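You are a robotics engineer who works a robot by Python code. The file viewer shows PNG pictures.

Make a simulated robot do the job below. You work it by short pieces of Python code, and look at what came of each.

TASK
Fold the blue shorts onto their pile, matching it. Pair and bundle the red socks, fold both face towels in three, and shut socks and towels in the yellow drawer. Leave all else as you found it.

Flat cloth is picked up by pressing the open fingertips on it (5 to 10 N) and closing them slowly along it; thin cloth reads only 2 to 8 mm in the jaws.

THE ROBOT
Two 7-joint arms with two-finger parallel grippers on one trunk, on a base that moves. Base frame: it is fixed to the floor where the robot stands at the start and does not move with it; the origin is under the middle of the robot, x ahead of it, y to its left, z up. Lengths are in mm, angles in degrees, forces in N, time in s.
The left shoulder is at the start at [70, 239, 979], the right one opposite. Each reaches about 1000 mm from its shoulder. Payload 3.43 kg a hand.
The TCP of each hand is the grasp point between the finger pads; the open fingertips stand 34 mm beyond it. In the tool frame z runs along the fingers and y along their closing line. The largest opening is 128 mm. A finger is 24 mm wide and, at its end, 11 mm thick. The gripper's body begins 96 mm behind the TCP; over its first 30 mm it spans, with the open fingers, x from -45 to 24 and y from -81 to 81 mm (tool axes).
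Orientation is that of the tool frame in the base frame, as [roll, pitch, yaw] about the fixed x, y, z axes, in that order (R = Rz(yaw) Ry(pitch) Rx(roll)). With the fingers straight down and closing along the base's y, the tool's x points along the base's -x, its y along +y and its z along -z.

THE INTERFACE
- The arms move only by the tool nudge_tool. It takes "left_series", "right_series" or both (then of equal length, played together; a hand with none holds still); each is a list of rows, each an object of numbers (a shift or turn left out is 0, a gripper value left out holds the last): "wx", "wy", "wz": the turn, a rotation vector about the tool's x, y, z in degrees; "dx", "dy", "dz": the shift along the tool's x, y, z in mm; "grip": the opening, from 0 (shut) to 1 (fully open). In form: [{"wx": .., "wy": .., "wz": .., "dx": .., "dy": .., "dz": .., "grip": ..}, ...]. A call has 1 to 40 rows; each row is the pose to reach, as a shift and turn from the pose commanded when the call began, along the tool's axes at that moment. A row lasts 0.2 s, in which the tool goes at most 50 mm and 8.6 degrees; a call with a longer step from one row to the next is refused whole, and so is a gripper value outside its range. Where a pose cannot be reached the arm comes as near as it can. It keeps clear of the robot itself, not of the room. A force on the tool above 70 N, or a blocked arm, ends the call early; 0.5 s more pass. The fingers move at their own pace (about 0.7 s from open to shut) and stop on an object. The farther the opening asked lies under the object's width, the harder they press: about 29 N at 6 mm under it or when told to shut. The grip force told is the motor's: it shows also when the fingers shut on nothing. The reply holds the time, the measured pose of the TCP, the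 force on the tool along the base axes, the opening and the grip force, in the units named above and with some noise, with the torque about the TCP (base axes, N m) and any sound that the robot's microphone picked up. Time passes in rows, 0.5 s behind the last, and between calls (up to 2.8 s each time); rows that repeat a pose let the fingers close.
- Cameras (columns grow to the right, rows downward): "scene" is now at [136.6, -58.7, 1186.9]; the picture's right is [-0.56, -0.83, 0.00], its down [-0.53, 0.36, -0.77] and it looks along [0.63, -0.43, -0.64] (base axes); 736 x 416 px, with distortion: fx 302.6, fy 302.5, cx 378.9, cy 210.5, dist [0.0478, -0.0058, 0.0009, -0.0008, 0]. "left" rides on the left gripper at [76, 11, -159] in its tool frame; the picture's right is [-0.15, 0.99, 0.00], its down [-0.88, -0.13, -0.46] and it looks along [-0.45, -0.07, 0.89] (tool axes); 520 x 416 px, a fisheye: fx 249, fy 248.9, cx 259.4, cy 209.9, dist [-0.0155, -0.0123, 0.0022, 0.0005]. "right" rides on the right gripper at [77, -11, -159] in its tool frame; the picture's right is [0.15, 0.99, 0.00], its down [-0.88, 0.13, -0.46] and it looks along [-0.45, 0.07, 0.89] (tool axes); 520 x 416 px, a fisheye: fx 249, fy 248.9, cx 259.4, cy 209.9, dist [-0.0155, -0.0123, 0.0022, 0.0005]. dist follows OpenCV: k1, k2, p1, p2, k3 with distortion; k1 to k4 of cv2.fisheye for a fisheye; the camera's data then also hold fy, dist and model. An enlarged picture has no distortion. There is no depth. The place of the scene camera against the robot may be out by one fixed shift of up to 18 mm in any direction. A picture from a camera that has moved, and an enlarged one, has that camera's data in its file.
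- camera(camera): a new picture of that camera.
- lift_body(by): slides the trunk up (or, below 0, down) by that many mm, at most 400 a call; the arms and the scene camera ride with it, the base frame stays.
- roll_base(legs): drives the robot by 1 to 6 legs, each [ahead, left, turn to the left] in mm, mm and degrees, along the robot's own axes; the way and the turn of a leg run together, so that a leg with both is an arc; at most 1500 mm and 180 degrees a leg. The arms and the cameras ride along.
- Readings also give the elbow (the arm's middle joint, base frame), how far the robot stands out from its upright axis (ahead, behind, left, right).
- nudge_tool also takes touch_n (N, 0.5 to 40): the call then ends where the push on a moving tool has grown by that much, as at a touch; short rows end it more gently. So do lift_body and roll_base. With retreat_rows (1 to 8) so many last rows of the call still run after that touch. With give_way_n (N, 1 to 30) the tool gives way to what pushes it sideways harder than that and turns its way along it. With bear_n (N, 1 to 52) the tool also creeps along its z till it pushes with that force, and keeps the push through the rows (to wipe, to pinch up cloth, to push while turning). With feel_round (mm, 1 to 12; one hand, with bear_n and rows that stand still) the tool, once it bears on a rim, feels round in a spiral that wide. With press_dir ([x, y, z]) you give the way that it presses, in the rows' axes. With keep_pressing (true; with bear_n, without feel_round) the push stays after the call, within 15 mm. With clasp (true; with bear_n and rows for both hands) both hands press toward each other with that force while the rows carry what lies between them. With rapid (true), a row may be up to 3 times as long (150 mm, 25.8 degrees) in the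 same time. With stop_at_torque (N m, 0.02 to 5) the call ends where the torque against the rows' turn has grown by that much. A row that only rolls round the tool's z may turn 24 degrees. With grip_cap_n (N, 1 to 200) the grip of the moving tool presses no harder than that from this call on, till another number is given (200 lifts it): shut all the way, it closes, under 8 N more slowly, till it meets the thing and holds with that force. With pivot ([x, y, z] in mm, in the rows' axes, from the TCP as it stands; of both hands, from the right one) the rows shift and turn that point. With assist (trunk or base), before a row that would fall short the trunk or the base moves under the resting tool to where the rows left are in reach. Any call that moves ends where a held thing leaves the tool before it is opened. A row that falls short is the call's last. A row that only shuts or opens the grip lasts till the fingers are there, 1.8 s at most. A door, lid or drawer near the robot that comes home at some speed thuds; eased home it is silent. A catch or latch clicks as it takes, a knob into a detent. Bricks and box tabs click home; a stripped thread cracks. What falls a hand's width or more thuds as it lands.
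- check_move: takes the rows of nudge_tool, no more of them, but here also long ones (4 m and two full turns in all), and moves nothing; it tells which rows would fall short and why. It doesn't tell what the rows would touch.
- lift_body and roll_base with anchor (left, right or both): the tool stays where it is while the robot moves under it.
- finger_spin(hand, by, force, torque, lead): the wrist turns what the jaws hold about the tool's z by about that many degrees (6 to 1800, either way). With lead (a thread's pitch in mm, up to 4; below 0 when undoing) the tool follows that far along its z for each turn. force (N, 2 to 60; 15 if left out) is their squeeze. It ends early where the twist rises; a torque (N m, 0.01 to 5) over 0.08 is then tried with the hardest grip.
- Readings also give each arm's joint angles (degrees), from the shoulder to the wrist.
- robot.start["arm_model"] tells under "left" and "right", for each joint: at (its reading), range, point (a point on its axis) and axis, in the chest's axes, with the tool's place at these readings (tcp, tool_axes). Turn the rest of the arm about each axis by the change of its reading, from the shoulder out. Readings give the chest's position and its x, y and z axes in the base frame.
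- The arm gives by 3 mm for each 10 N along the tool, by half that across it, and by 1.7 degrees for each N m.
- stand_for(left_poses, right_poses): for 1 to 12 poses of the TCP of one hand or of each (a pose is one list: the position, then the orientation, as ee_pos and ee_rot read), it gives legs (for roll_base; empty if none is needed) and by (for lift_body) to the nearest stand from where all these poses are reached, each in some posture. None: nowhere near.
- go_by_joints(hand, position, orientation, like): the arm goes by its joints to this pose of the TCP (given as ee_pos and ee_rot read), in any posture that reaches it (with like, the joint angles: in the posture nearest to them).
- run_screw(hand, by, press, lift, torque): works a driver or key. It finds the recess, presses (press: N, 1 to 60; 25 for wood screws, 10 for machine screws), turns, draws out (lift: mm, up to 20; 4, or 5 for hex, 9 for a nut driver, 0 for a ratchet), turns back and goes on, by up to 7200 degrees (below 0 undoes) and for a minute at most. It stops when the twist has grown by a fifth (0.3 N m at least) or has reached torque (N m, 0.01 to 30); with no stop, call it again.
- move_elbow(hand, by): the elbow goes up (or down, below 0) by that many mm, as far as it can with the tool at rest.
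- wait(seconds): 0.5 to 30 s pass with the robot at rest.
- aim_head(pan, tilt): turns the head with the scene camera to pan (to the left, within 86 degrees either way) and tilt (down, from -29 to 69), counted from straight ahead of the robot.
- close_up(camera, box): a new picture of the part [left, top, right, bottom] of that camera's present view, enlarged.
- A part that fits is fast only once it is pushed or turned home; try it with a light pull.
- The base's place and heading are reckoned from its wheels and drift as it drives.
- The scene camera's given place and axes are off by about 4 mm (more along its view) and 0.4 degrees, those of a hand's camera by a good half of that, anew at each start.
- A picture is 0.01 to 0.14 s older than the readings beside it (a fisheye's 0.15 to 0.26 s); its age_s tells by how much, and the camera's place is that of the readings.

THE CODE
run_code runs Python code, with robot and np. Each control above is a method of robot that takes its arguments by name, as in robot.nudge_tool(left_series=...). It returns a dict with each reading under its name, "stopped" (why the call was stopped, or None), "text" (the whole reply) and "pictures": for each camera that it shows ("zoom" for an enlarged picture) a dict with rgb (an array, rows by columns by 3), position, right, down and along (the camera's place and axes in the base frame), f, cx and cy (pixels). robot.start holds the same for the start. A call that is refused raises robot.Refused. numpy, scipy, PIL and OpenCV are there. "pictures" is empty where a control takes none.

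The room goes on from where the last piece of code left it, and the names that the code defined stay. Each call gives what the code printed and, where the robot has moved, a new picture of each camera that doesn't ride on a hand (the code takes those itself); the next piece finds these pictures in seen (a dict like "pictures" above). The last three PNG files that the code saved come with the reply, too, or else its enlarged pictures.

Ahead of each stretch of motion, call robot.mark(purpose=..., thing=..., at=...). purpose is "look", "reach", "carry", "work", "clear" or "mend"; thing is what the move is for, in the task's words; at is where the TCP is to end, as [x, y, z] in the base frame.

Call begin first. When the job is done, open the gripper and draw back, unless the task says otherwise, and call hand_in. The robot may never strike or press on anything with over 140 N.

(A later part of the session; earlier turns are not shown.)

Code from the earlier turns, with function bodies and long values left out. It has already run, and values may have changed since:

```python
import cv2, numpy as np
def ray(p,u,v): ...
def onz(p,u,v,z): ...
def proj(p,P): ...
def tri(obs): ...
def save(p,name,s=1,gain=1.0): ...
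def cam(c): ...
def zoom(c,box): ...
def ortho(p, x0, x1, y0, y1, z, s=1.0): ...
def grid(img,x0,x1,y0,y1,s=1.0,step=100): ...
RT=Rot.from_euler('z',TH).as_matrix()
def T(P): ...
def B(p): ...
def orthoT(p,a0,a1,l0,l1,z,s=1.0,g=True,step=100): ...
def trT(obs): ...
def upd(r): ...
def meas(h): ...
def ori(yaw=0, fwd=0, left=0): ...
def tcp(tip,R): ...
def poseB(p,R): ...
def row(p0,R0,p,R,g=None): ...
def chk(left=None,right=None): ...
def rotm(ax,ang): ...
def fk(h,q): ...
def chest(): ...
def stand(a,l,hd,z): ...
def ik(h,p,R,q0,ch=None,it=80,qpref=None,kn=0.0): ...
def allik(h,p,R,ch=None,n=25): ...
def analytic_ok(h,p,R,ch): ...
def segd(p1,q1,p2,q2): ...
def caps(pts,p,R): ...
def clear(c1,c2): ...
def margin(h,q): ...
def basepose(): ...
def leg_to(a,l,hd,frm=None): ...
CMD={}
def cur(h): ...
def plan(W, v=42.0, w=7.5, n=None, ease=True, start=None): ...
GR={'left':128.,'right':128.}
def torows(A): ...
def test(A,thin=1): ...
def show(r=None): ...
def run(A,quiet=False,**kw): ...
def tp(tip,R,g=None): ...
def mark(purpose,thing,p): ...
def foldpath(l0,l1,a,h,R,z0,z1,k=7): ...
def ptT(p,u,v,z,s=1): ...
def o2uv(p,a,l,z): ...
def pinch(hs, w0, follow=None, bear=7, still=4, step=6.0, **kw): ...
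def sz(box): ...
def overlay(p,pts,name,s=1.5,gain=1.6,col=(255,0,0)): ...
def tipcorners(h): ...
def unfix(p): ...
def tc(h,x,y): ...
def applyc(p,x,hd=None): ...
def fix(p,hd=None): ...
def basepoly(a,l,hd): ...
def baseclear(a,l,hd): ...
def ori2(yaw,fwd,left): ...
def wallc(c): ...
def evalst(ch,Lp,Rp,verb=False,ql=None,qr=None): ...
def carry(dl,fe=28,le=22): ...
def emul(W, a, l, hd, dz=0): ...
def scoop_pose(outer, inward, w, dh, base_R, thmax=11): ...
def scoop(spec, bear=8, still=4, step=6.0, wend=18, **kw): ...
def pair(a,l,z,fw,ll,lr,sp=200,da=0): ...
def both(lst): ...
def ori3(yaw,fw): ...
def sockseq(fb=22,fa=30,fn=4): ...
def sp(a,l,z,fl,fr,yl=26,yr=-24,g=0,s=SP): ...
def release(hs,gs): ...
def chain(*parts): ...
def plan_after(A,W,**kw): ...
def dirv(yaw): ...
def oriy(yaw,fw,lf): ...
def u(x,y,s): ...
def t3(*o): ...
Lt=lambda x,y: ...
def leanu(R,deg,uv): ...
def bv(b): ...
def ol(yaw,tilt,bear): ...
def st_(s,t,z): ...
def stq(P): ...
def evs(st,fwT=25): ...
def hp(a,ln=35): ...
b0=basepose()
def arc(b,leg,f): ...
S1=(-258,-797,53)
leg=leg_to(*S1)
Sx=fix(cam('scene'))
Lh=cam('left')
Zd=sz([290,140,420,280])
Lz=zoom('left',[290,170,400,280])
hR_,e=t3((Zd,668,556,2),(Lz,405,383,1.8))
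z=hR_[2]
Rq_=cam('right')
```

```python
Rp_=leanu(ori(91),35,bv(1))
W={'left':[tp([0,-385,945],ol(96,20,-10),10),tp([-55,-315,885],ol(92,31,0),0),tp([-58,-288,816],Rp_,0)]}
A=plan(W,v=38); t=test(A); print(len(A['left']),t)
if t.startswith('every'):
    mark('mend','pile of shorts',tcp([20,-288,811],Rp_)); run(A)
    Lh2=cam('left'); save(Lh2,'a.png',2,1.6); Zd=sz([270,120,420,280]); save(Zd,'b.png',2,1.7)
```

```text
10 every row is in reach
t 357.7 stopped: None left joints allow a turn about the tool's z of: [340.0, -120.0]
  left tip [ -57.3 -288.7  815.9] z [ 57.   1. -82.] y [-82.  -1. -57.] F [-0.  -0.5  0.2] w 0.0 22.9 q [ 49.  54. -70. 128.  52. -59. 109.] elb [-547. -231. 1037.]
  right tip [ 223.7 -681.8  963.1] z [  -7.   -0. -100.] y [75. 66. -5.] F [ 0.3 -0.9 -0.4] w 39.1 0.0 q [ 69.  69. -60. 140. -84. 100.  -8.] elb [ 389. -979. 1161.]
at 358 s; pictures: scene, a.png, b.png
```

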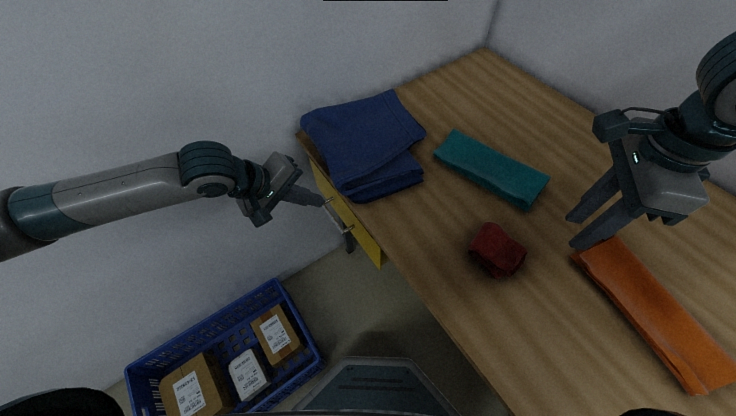

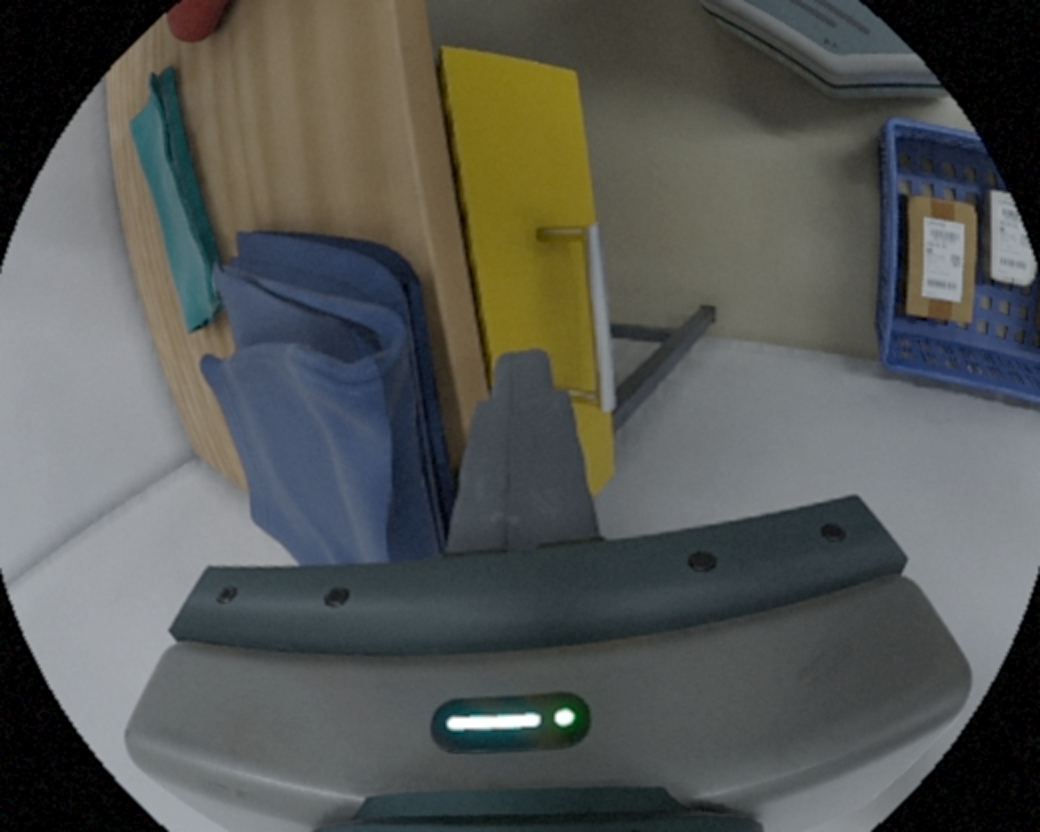

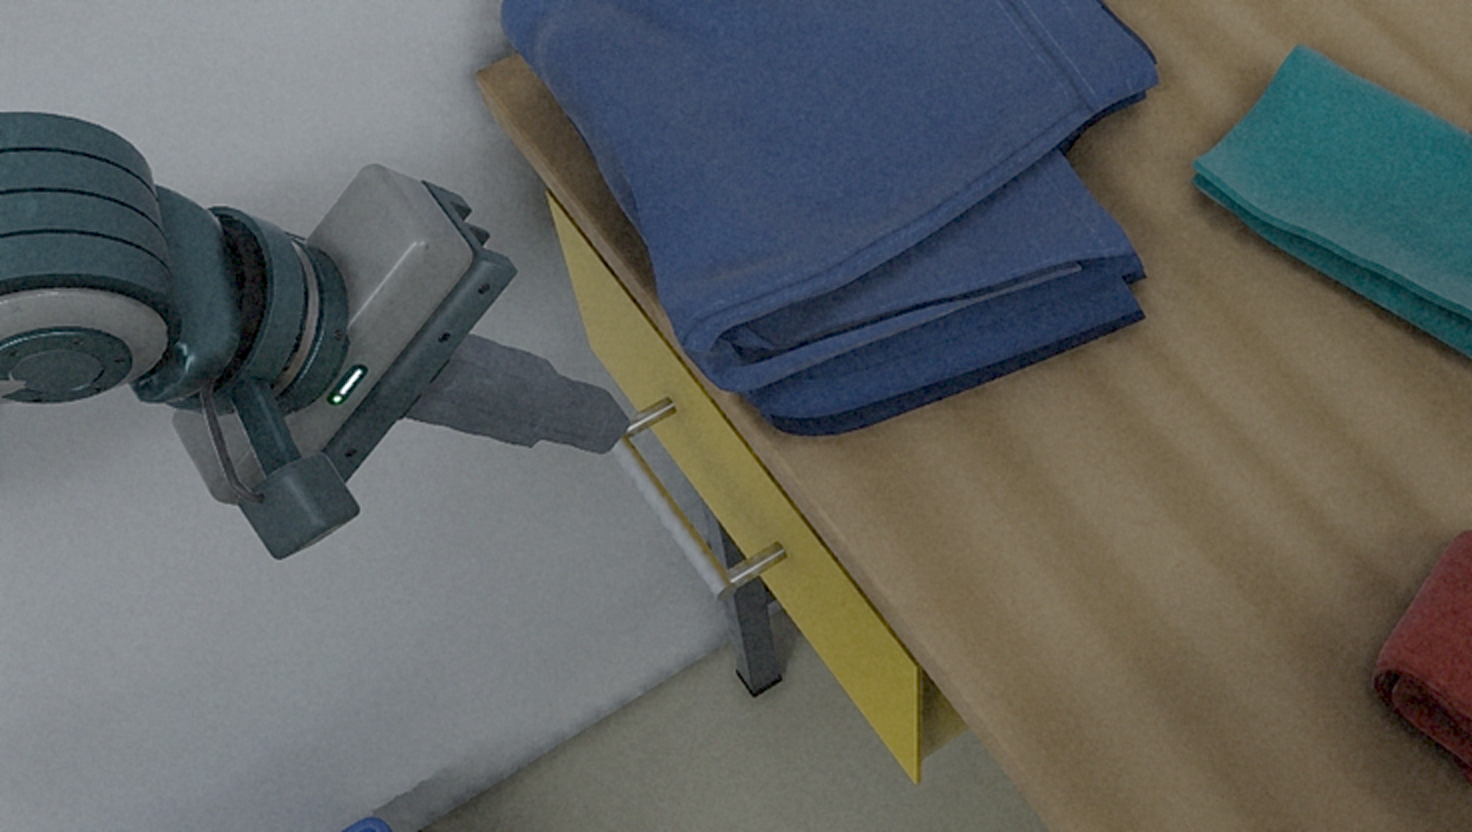

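```python
Lz2=zoom('left',[180,80,340,240]); save(Lz2,'a.png',2,1.6)
hR_,e=t3((Lh2,593,226,2),(Lz,405,383,1.8)); print('bar right end',hR_,e)
z=hR_[2]; print('left end',ptT(Lh2,608,409,z,2),'post foot',ptT(Lh2,540,234,z,2))
print('table edge',[ptT(Lh2,x,y,801,2) for x,y in [(394,5),(420,200),(445,380)]])
print('lower fold',[ptT(Lh2,x,y,806,2) for x,y in [(420,280),(437,400),(450,480)]])
print('top fold',[ptT(Lh2,x,y,850,2) for x,y in [(405,325),(388,400),(388,520)]], t3((Lh2,404,322,2),(Zd,735,388,2)))
print('front corners',t3((Lh2,576,71,2),(Zd,916,780,2)),t3((Lh2,444,47,2),(Zd,917,667,2)))
```

```text
bar right end [ -46.8 -336.6  717.1] [0.3, 0.3]
left end [ -46.8 -221.3  717.1] post foot [ -10.7 -332.5  717.1]
table edge [array([  -4.5, -468.4,  801. ]), array([  -2.2, -365. ,  801. ]), array([   4.3, -270.3,  801. ])]
lower fold [array([   2.4, -326.3,  806. ]), array([   8.4, -260.2,  806. ]), array([  13.5, -206.4,  806. ])]
top fold [array([ -32.9, -319.7,  850. ]), array([  -9.7, -284. ,  850. ]), array([  23.1, -203.7,  850. ])] (array([  -5.5, -310. ,  830.3]), [3.2, 3.2])
front corners (array([  -4.4, -443.8,  640.5]), [4.6, 4.6]) (array([  -2.4, -444.7,  771.7]), [3.1, 3.1])
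at 358 s; pictures: a.png
```

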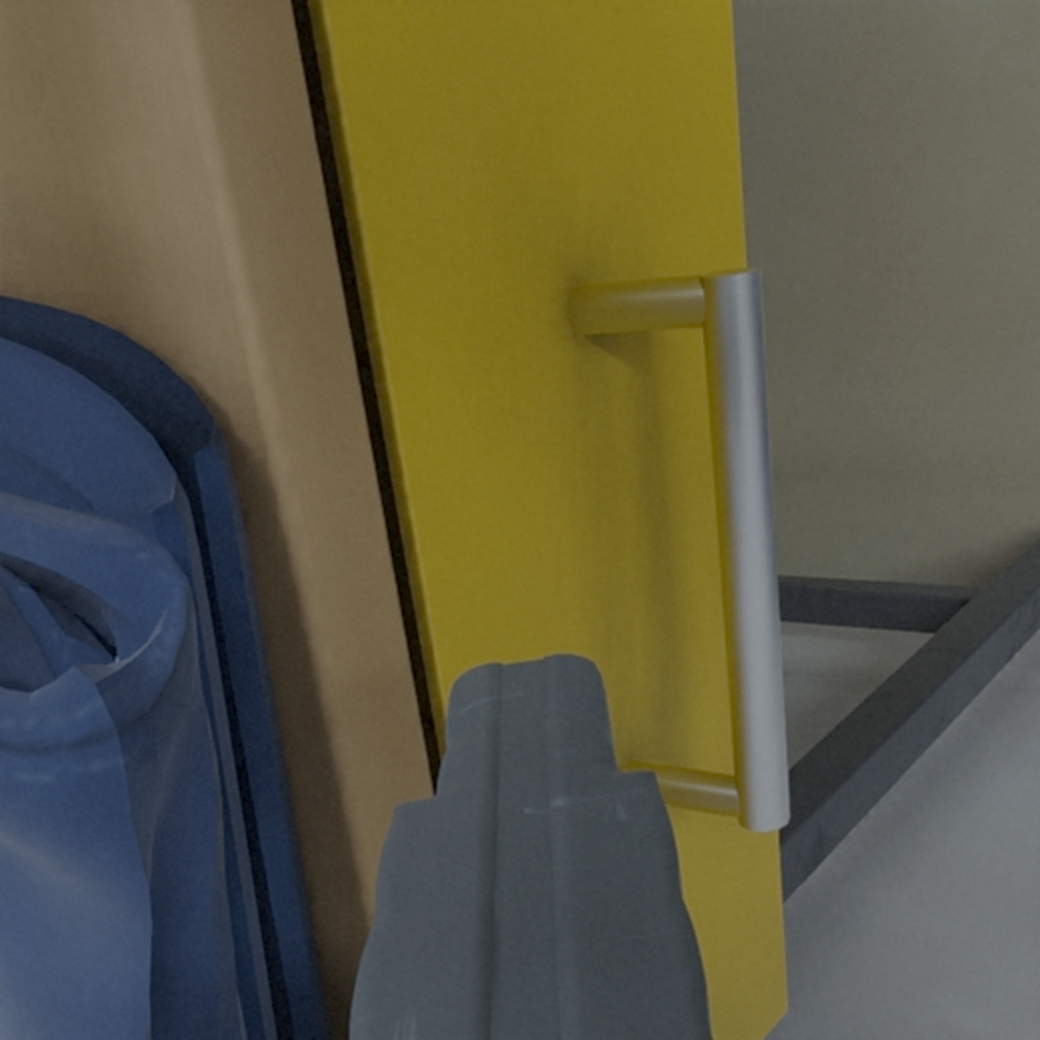

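```python
Rh_=leanu(ori(91),31,bv(1)); bar=np.array([-46,-279,714.])
A=plan({'left':[tp([-15,-288,812.5],Rp_,0)]},v=30,ease=False)
A=chain(A,plan_after(A,{'left':[tp([24,-287,812.5],Rp_,0)]},v=8,ease=False))
t=test(A); print(len(A['left']),t)
if t.startswith('every'):
    run(A)
    save(sz([270,70,450,240]),'a.png',2,1.7)
```

```text
7 every row is in reach
t 359.4 stopped: None left joints allow a turn about the tool's z of: [350.0, -120.0]
  left tip [  24.5 -287.7  812. ] z [ 57.   1. -82.] y [-82.  -1. -57.] F [-3.4 -1.3 -0.2] w 0.0 22.6 q [ 52.  42. -71. 119.  51. -63. 110.] elb [-462. -222. 1015.]
  right tip [ 224.1 -681.9  962.9] z [  -7.   -0. -100.] y [75. 66. -5.] F [ 1.  -0.5 -0.1] w 39.1 0.0 q [ 69.  69. -60. 140. -84. 100.  -8.] elb [ 389. -979. 1161.]
at 359 s; pictures: scene, a.png
```

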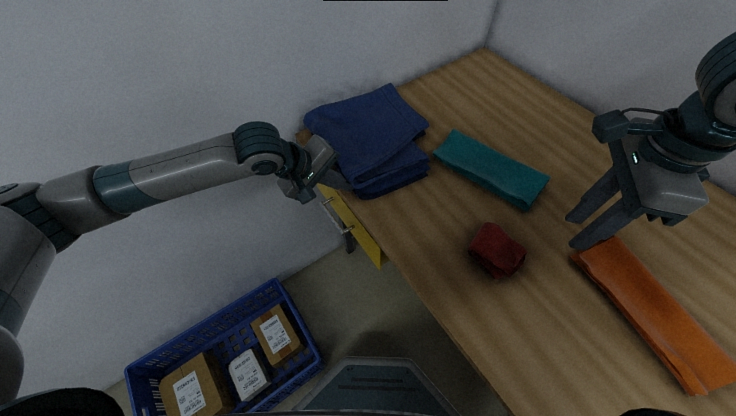

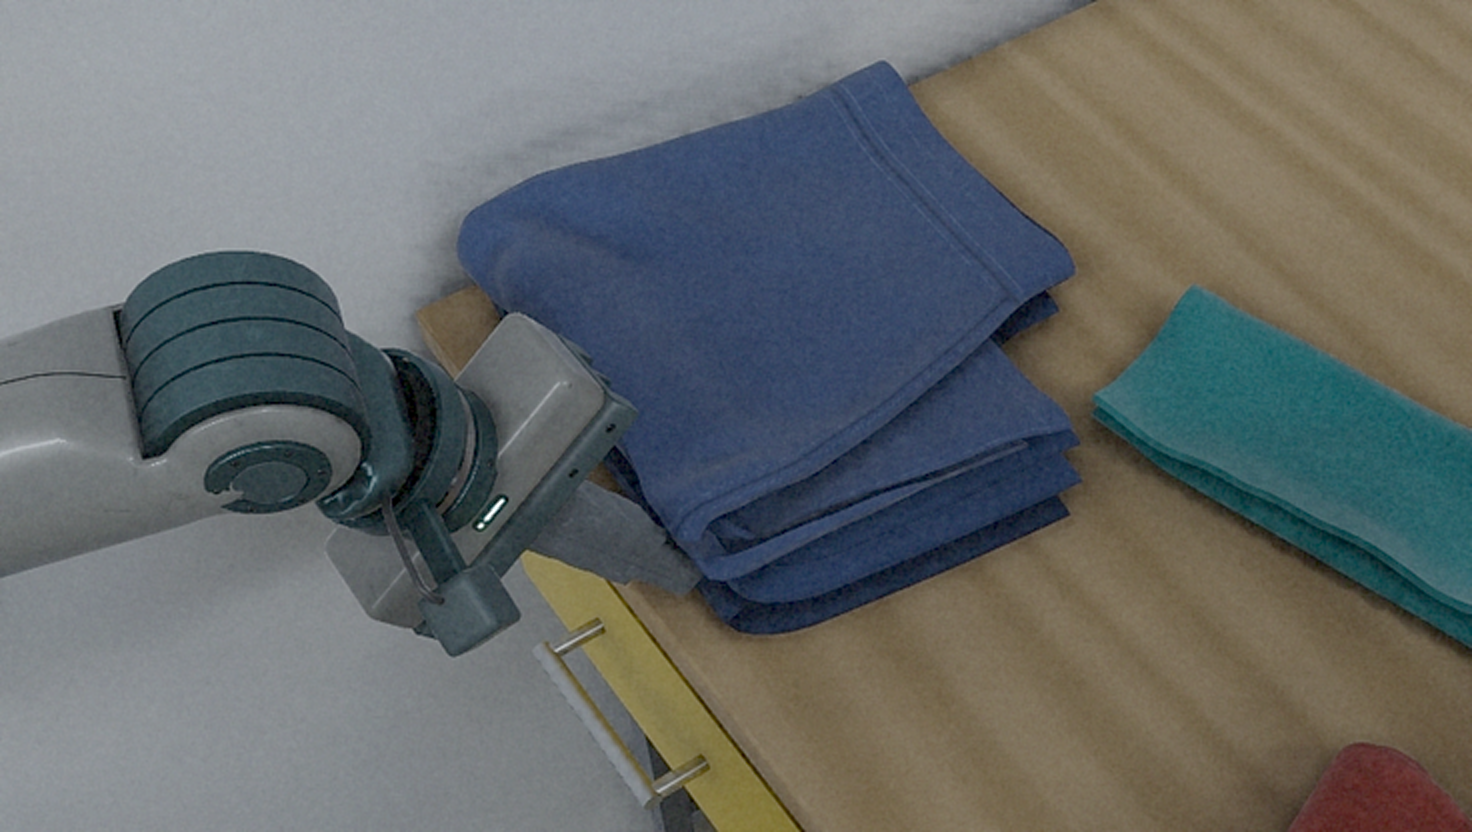

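```python
z_=Rh_[:,2]; tipg=bar+14*z_
W={'left':[tp([-25,-286,816],Rp_,0),tp([-66,-283,795],leanu(ori(91),33,bv(1)),14),tp(tipg-40*z_,Rh_,27)]}
A=plan(W,v=28); t=test(A); print(len(A['left']),t,tipg)
if t.startswith('every'):
    mark('reach','yellow drawer',tcp(tipg,Rh_)); run(A)
    Zs2=sz([270,70,450,240]); save(Zs2,'a.png',2,1.7); Lh3=cam('left'); save(Lh3,'b.png',2,1.6); save(orthoT(Zs2,-80,420,-480,0,820,1.8,step=50),'c.png')
```

```text
8 every row is in reach [ -38.8 -278.9  702. ]
t 361.5 stopped: None left joints allow a turn about the tool's z of: [340.0, -130.0]
  left tip [ -58.7 -279.8  735.4] z [ 51.   1. -86.] y [-86.  -1. -52.] F [-0.3 -0.6  0.5] w 25.6 0.0 q [ 45.  51. -73. 119.  48. -56. 106.] elb [-534. -243. 1007.]
  right tip [ 223.8 -681.8  963. ] z [  -7.   -0. -100.] y [75. 66. -5.] F [ 0.4 -0.6  0.2] w 39.1 0.2 q [ 69.  69. -60. 140. -84. 100.  -8.] elb [ 389. -979. 1161.]
at 361 s; pictures: scene, a.png, b.png, c.png
```

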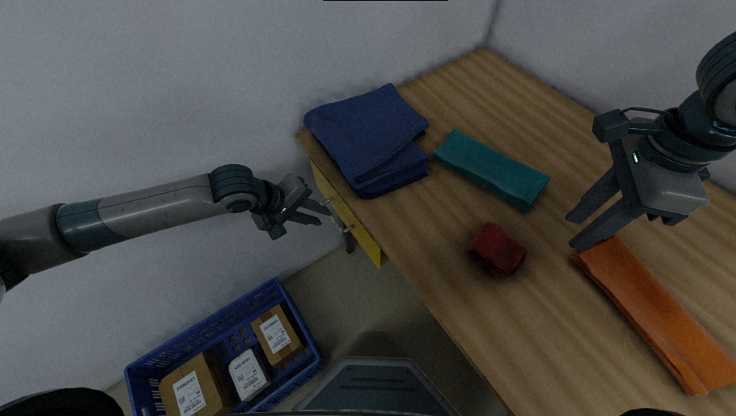

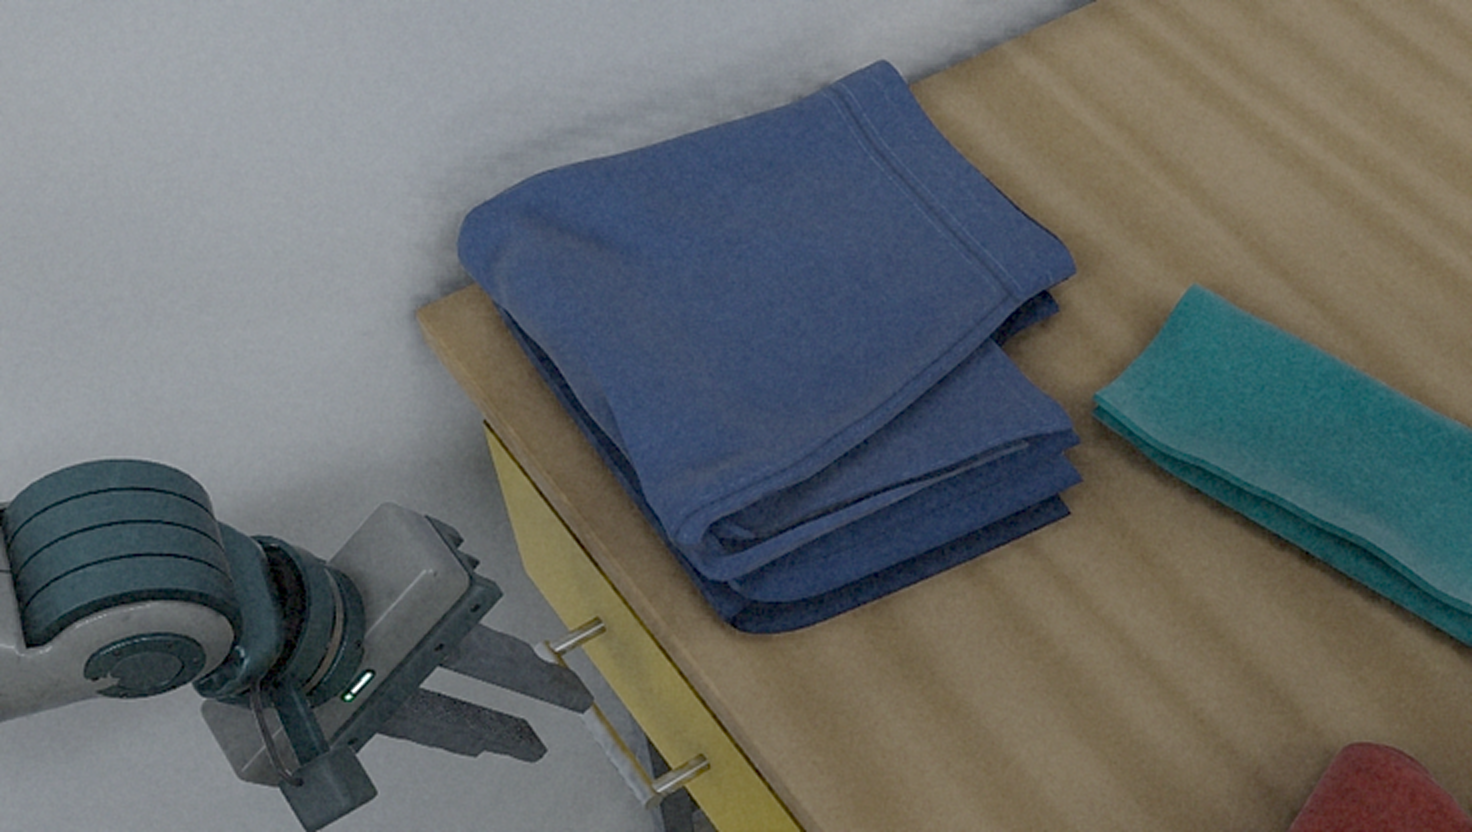

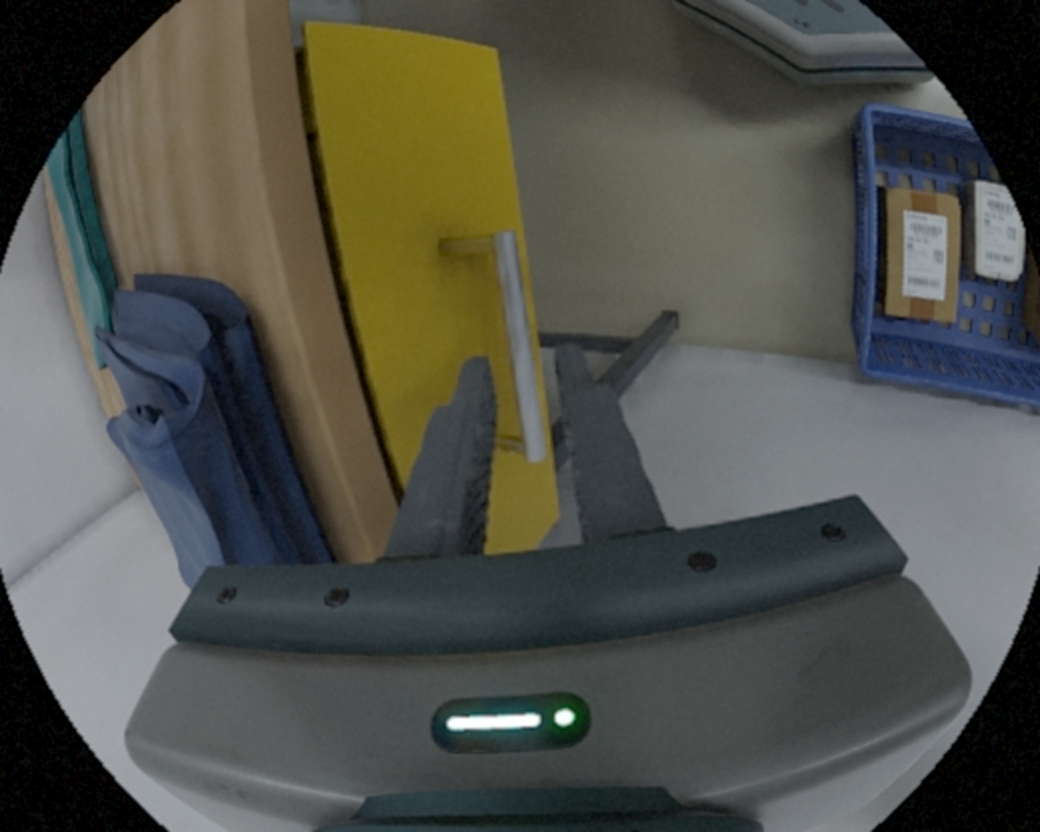

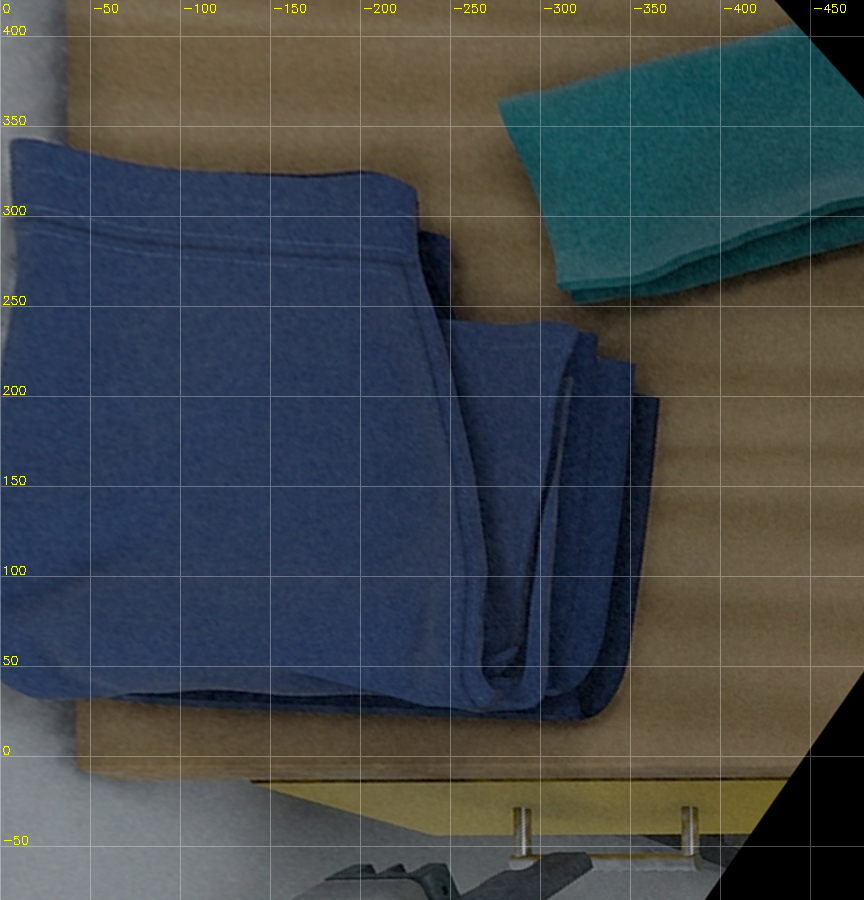

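```python
b_,e=t3((Lh3,505,233,2),(Lh2,593,226,2),(Lz,405,383,1.8)); print(b_,e, t3((Lh3,536,460,2),(Lh2,608,409,2)))
p,R=cur('left'); print('bar in tool',R.T@(np.array([b_[0],-279,b_[2]])-p))
d=R.T@(np.array([b_[0],-279,b_[2]])-p)
pg=p+R@np.array([0,d[1],d[2]-19])
A=plan({'left':[(pg,R,None)]},v=20); A['left']+=[(pg,R,0)]*2
run(A); save(zoom('left',[190,120,330,260]),'a.png',1.4,1.6)
```

```text
[ -47.1 -336.1  715.2] [1.1, 1.3, 0.3] (array([ -41.4, -214.6,  706.1]), [0.4, 0.4])
bar in tool [-0.   0.3 58.4]
t 363.3 stopped: None left joints allow a turn about the tool's z of: [350.0, -130.0]
  left tip [ -36.1 -279.7  703.5] z [ 52.   1. -85.] y [-85.  -1. -52.] F [2.4 0.2 3.2] w 11.8 28.9 q [ 44.  47. -75. 114.  46. -54. 105.] elb [-510. -246.  989.]
  right tip [ 224.3 -682.2  962.9] z [  -7.   -0. -100.] y [75. 66. -5.] F [ 0.3 -0.2  0.2] w 39.1 0.1 q [ 69.  69. -60. 140. -84. 100.  -8.] elb [ 389. -979. 1161.]
at 363 s; pictures: scene, a.png
```

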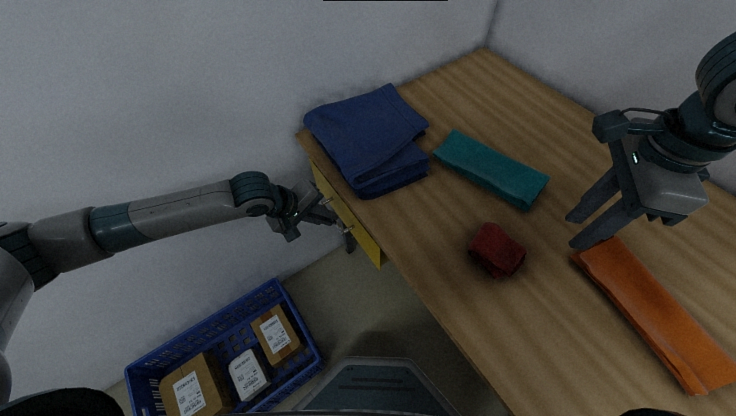

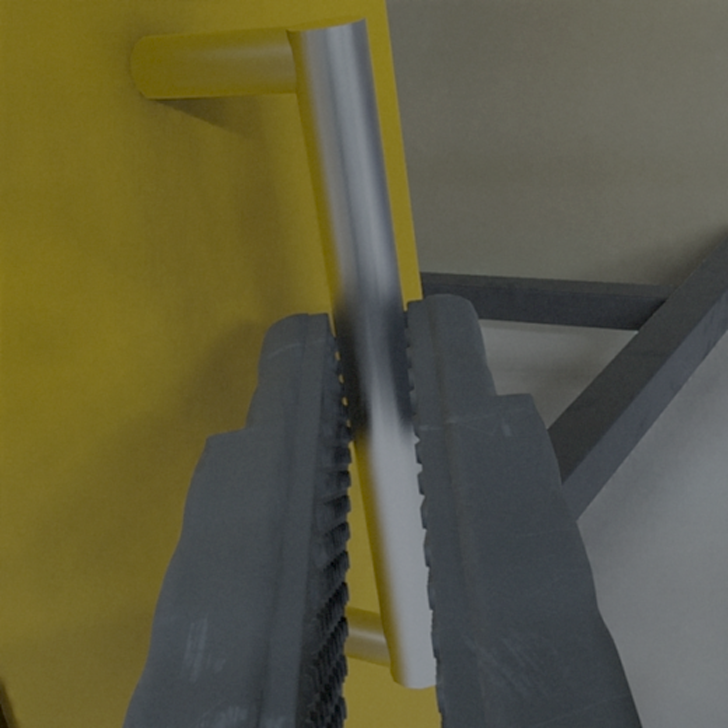

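```python
GR['left']=0; p,R=cur('left'); dd=-bv(0.8)
ds=[4,12,26,44,64,84,104,124,142,156,164]
A={'left':[(p+dd*d,R,None) for d in ds]}; print(test({'left':[(p+dd*d,R,None) for d in (50,100,150,200,250,300,350)]}))
mark('work','yellow drawer',p+dd*300)
r=run(A,give_way_n=8); print(r['text'][-400:])
Zd=sz([200,120,420,330]); save(Zd,'a.png',2,1.7); save(cam('left'),'b.png',1.8,1.6)
```

```text
every row is in reach
t 366.1 stopped: None left joints allow a turn about the tool's z of: [320.0, -150.0]
  left tip [-196.2 -281.   703.7] z [ 53.   1. -85.] y [-85.  -1. -53.] F [11.6  1.2  1. ] w 11.8 29.2 q [ 34.  68. -74. 124.  46. -40. 100.] elb [-656. -281. 1060.]
  right tip [ 224.3 -681.9  962.8] z [  -7.   -0. -100.] y [75. 66. -5.] F [ 0.7 -0.7  0.2] w 39.1 0.1 q [ 69.  69. -60. 140. -84. 100.  -8.] elb [ 389. -979. 1161.]
100.1, -8.4]
right_elbow: [212.0, -854.0, 1161.0]
left joints allow a turn about the tool's z of: [320.0, -150.0]
trunk travel left (down, up): [-691.0, 249.0]
robot x, y, heading: [257.9, -180.8, -24.9]
stands out: [470.0, 300.0, 700.0, 700.0]
chest position: [260.6, -183.1, 1211.0]
chest axes: [[0.906, -0.4233, -0.0032], [0.4234, 0.906, 0.0007], [0.0026, -0.002, 1.0]]
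head pan, tilt: [1.9, 57.1]
at 366 s; pictures: scene, a.png, b.png
```

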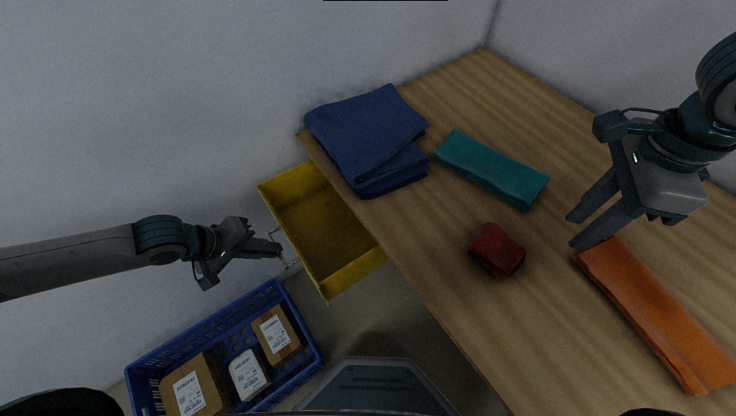

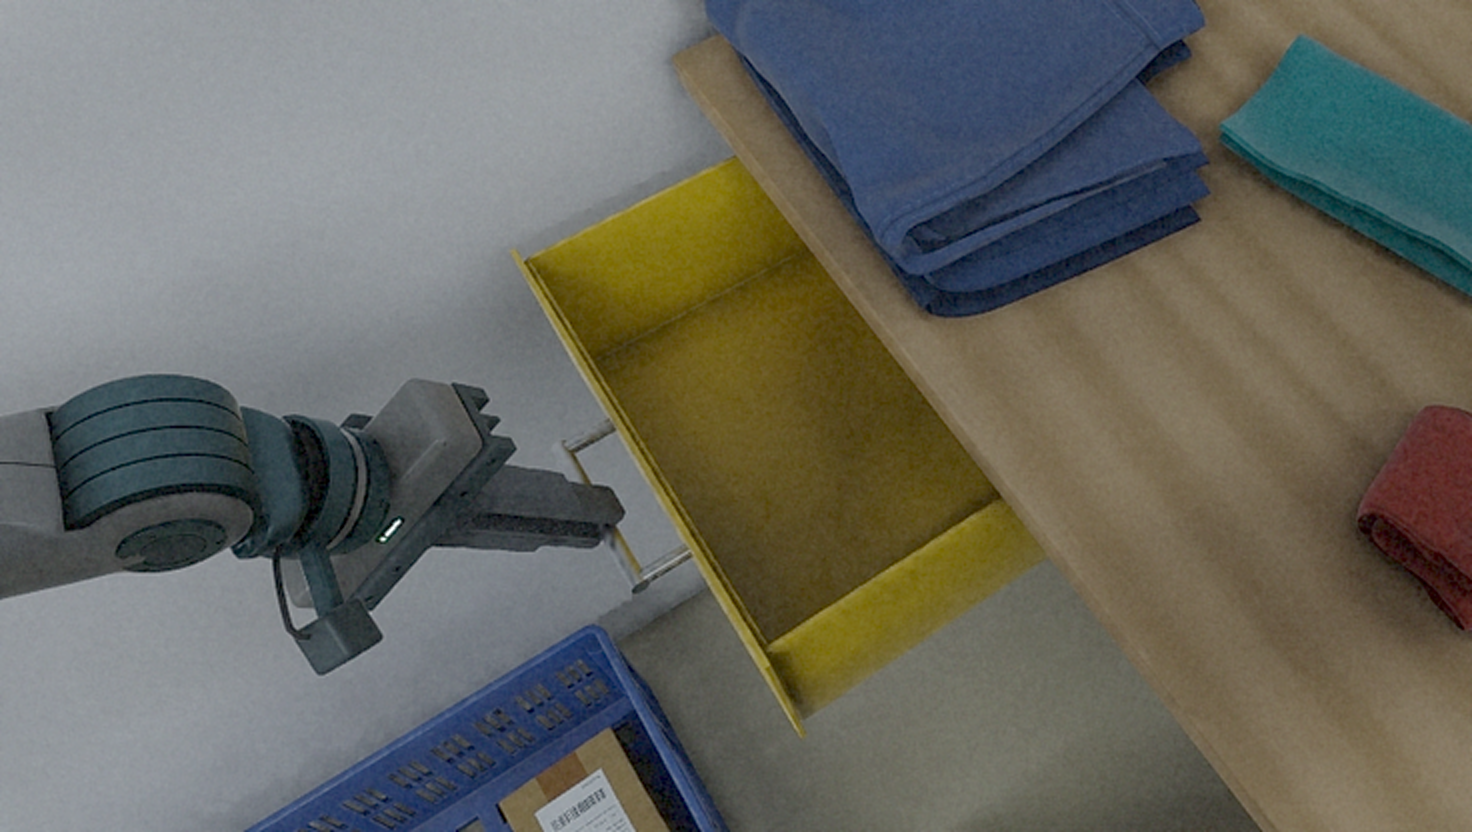

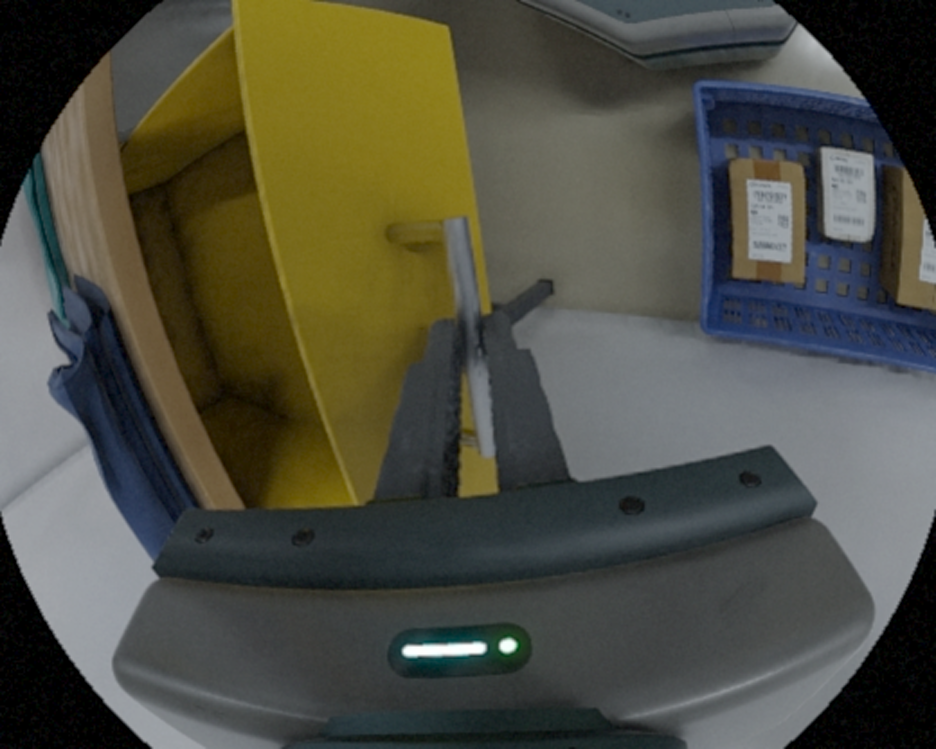

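```python
Ld=cam('left')
print('front top corners',ptT(Zd,515,251,768,2),ptT(Zd,768,656,768,2), t3((Zd,802,736,2),(Ld,447,27,1.8)))
for z in (630,645): print(z,'floor back',ptT(Ld,160,185,z,1.8),ptT(Ld,222,396,z,1.8),'floor left',ptT(Zd,597,360,z,2),ptT(Zd,805,252,z,2),'floor right',ptT(Ld,244,130,z,1.8))
for z in (750,765): print(z,'wall tops',ptT(Zd,526,260,z,2),ptT(Zd,736,158,z,2),ptT(Zd,768,648,z,2),ptT(Zd,1000,500,z,2),'L cam right wall top',ptT(Ld,233,30,z,1.8),ptT(Ld,122,148,z,1.8))
```

```text
front top corners [-160.6  -94.7  768. ] [-155.4 -438.   768. ] (array([-162. , -443.9,  632.7]), [4.2, 4.2])
630 floor back [ 325.6 -436.5  630. ] [ 335.8 -100.2  630. ] floor left [-147.1 -100.3  630. ] [ 35.5 -99.9 630. ] floor right [  68.3 -436.8  630. ]
645 floor back [ 284.4 -431.5  645. ] [ 294.  -117.1  645. ] floor left [-147.6 -111.9  645. ] [  31.5 -111.5  645. ] floor right [  43.9 -431.8  645. ]
750 wall tops [-157.1  -89.3  750. ] [  4.7 -88.4 750. ] [-152.7 -426.6  750. ] [   5.7 -425.   750. ] L cam right wall top [-128.9 -449.4  750. ] [  76.4 -449.   750. ]
765 wall tops [-157.4 -103.4  765. ] [   0.6 -102.4  765. ] [-153.1 -432.8  765. ] [   1.6 -431.3  765. ] L cam right wall top [-153.1 -437.3  765. ] [  24.5 -437.   765. ]
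at 366 s; pictures: none, as the robot has not moved
```

```python
Rq_=cam('right'); save(orthoT(Rq_,90,300,-720,-500,835,4,step=25),'a.png'); Zk=sz([450,205,550,290]); save(Zk,'b.png',1.5,1.8)
ch=chest(); Lw=[tp([-300,-200,900],ol(40,5,0))]
for yaw,ln,be,a_ in [(0,35,0,10),(15,35,15,0),(0,30,0,0),(25,30,25,-10)]:
    R=ol(yaw,ln,be); print(yaw,ln,np.array(evalst(ch,Lw*3,[tp([190,-600,808],R),tp([-90,-320,850],R),tp([a_,-320,642],R)],True,qr=[72,25,-80,105,-105,82,-60])))
```

```text
[ 50.  72. -50. 126.  82. -93.  36.] 0 [  78.   30. -116.  138. -129.  112.  -13.] 0 339 106 [-655. -255. 1128.] [ 347. -697. 1117.]
[ 49.  72. -49. 126.  82. -93.  36.] 0 [  88.  -21. -111.   83. -101.  103.  -20.] 39 -7 106 [-654. -255. 1125.] [  58. -465. 1188.]
[ 49.  72. -49. 126.  82. -93.  36.] 0 [  67.  -16. -122.   67. -121.   90.  -29.] 0 139 106 [-654. -255. 1125.] [  76. -505. 1040.]
0 35 [ 38.7  -6.5   2.  105.9]
[ 50.  72. -50. 126.  82. -93.  36.] 0 [  73.   35. -114.  142. -142.  113.  -30.] 17 339 106 [-655. -255. 1128.] [ 358. -737. 1094.]
[ 49.  72. -49. 126.  82. -93.  36.] 0 [  92.  -21. -114.   92. -105.   97.  -26.] 15 25 106 [-654. -255. 1125.] [  59. -464. 1209.]
[ 49.  72. -49. 126.  82. -93.  36.] 0 [  67.  -13. -122.   77. -130.   89.  -35.] 0 153 106 [-654. -255. 1125.] [  97. -513. 1036.]
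15 35 [ 16.9  25.5   2.  105.9]
[ 50.  72. -50. 126.  82. -93.  36.] 0 [  76.   35. -110.  139. -129.  109.  -19.] 0 339 106 [-655. -255. 1128.] [ 360. -730. 1110.]
[ 49.  72. -49. 126.  82. -93.  36.] 0 [  92.  -21. -112.   85.  -96.   95.  -20.] 11 3 106 [-654. -255. 1125.] [  59. -464. 1212.]
[ 49.  72. -49. 126.  82. -93.  36.] 0 [  68.  -14. -120.   70. -119.   87.  -29.] 0 135 106 [-654. -255. 1125.] [  90. -507. 1046.]
0 30 [ 11.3   3.1   2.  105.9]
[ 50.  72. -50. 126.  82. -93.  36.] 0 [  66.   44. -103.  142. -147.  109.  -50.] 44 339 106 [-655. -255. 1128.] [ 370. -807. 1069.]
[ 49.  72. -49. 126.  82. -93.  36.] 0 [  94.  -18. -113.   98. -107.   90.  -33.] 0 51 106 [-654. -255. 1125.] [  80. -470. 1225.]
[ 49.  72. -49. 126.  82. -93.  36.] 0 [  67.   -8. -119.   83. -134.   85.  -43.] 0 161 106 [-654. -255. 1125.] [ 126. -525. 1036.]
25 30 [ 44.4  51.    2.  105.9]
at 366 s; pictures: a.png, b.png
```

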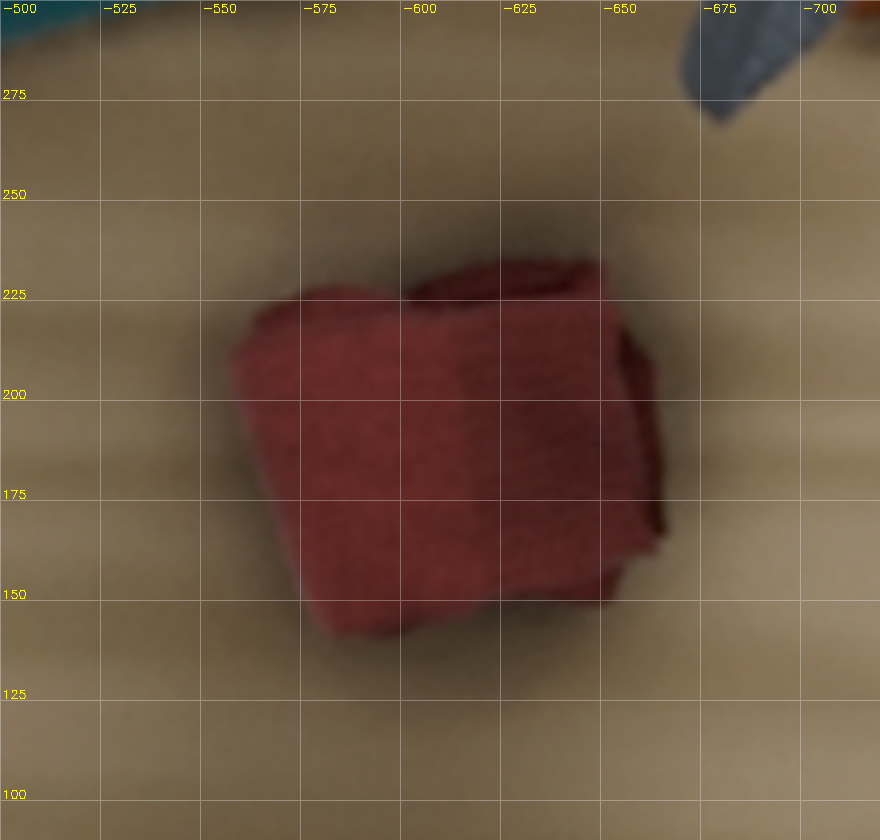

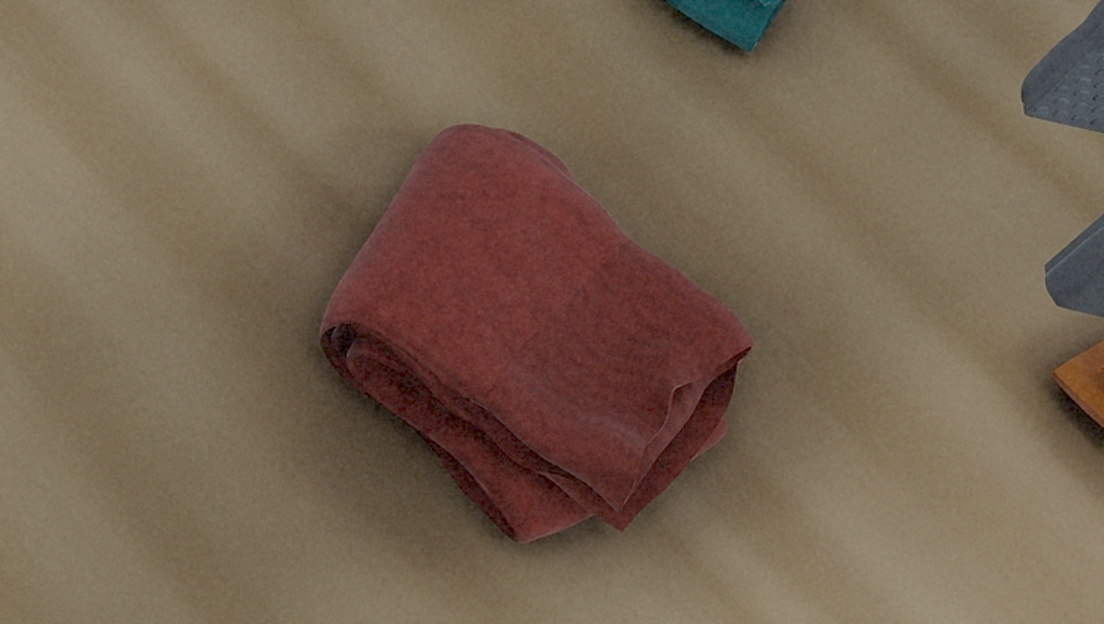

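```python
p,R=cur('left'); dd=-bv(0.6); a_start=-36.1
Rs_=ol(14,14,14); sk=np.array([188,-611,0.])
A=plan({'left':[(p+dd*55,R,None),(p+dd*112,R,None)],'right':[tp([212,-655,945],ol(-14,7,14),85),tp(sk+[-8,-2,892],Rs_,122)]},v=22)
t=test(A); print(len(A['left']),t)
if t.startswith('every'):
    r=run(A)
    p,R=cur('left')
    if not r['stopped'] and abs((np.array(r['left_wrist_force'])@RT)[0])<20:
        r=run({'left':[(p+dd*d,R,None) for d in np.arange(10,101,10)]},touch_n=14,give_way_n=10); print(r['text'][:120])
    Zd=sz([120,130,420,380]); save(Zd,'a.png',2,1.7); Ld=cam('left'); save(Ld,'b.png',1.8,1.6); Rk=cam('right'); save(Rk,'c.png',1.8,1.7)
```

```text
11 right hand would fall short: row 6, 7, 8, 9, 10, 11 (row 6: joint 4 at its end (1 is at the shoulder); short by 11.0 mm and 8.0 degrees; the last pose is in reach with the trunk moved by 50.0 mm; with assist the robot looks for a place from which the rows are in reach)
at 366 s; pictures: scene
```

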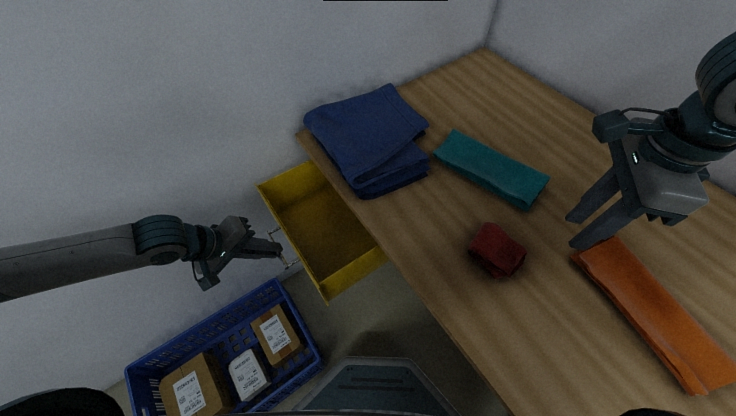

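```python
Rs_=ol(14,4,14)
A=plan({'left':[(p+dd*55,R,None),(p+dd*112,R,None)],'right':[tp([212,-650,940],ol(-16,0,14),85),tp(sk+[-2,0,885],Rs_,122)]},v=22)
t=test(A); print(len(A['left']),t)
if t.startswith('every'):
    r=run(A)
    p,R=cur('left')
    if not r['stopped'] and abs((np.array(r['left_wrist_force'])@RT)[0])<20:
        r=run({'left':[(p+dd*d,R,None) for d in np.arange(10,101,10)]},touch_n=14,give_way_n=10); print(r['text'][:120])
    Zd=sz([120,130,420,380]); save(Zd,'a.png',2,1.7); Ld=cam('left'); save(Ld,'b.png',1.8,1.6); Rk=cam('right'); save(Rk,'c.png',1.8,1.7)
```

```text
11 every row is in reach
t 369.4 stopped: None left joints allow a turn about the tool's z of: [290.0, -80.0] right joints allow a turn about the tool's z of: [230.0, -110.0]
  left tip [-308.8 -281.9  703.8] z [ 53.   1. -85.] y [-85.  -1. -53.] F [11.1  2.9 -2.9] w 11.8 29.6 q [ 27.  83. -77. 125.  48. -24.  93.] elb [-723. -312. 1138.]
  right tip [ 186.5 -612.1  885.2] z [   7.    1. -100.] y [-24.  97.  -0.] F [ 0.4 -0.6  0.1] w 119.9 0.1 q [  68.   53.  -74.  140. -104.  101.  -57.] elb [ 391. -867. 1112.]
t 373.9 stopped: None left joints allow a turn about the tool's z of: [360.0, -110.0]
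  left tip [-409.2 -282.8  703.9] z [ 53.   1. -85.] y [-85.  -1. -53.] F [11.9  4.  -4.3] w 11.8 28.6 q [ 21.  93. -81. 121.  68.  -9.  68.] elb [-751. -338. 1204.]
  right tip [ 186.3 -612.   885.2] z [   7.    1. -100.] y [-24.  97.  -0.] F [-0.  -0.7  0.5] w 119.9 0.0 q [  68.   53.  -74.  140. -104.  101.  -57.] elb [ 391. -867. 1112.]
clock: 373.9
left_ee_pos: [729.6, 85.5, 732.8]
left_ee_rot: [-148.1, 0.5, -167.7]
left_wrist_force: [6.3, -10.9, -4.3]
l
at 374 s; pictures: scene, a.png, b.png, c.png
```

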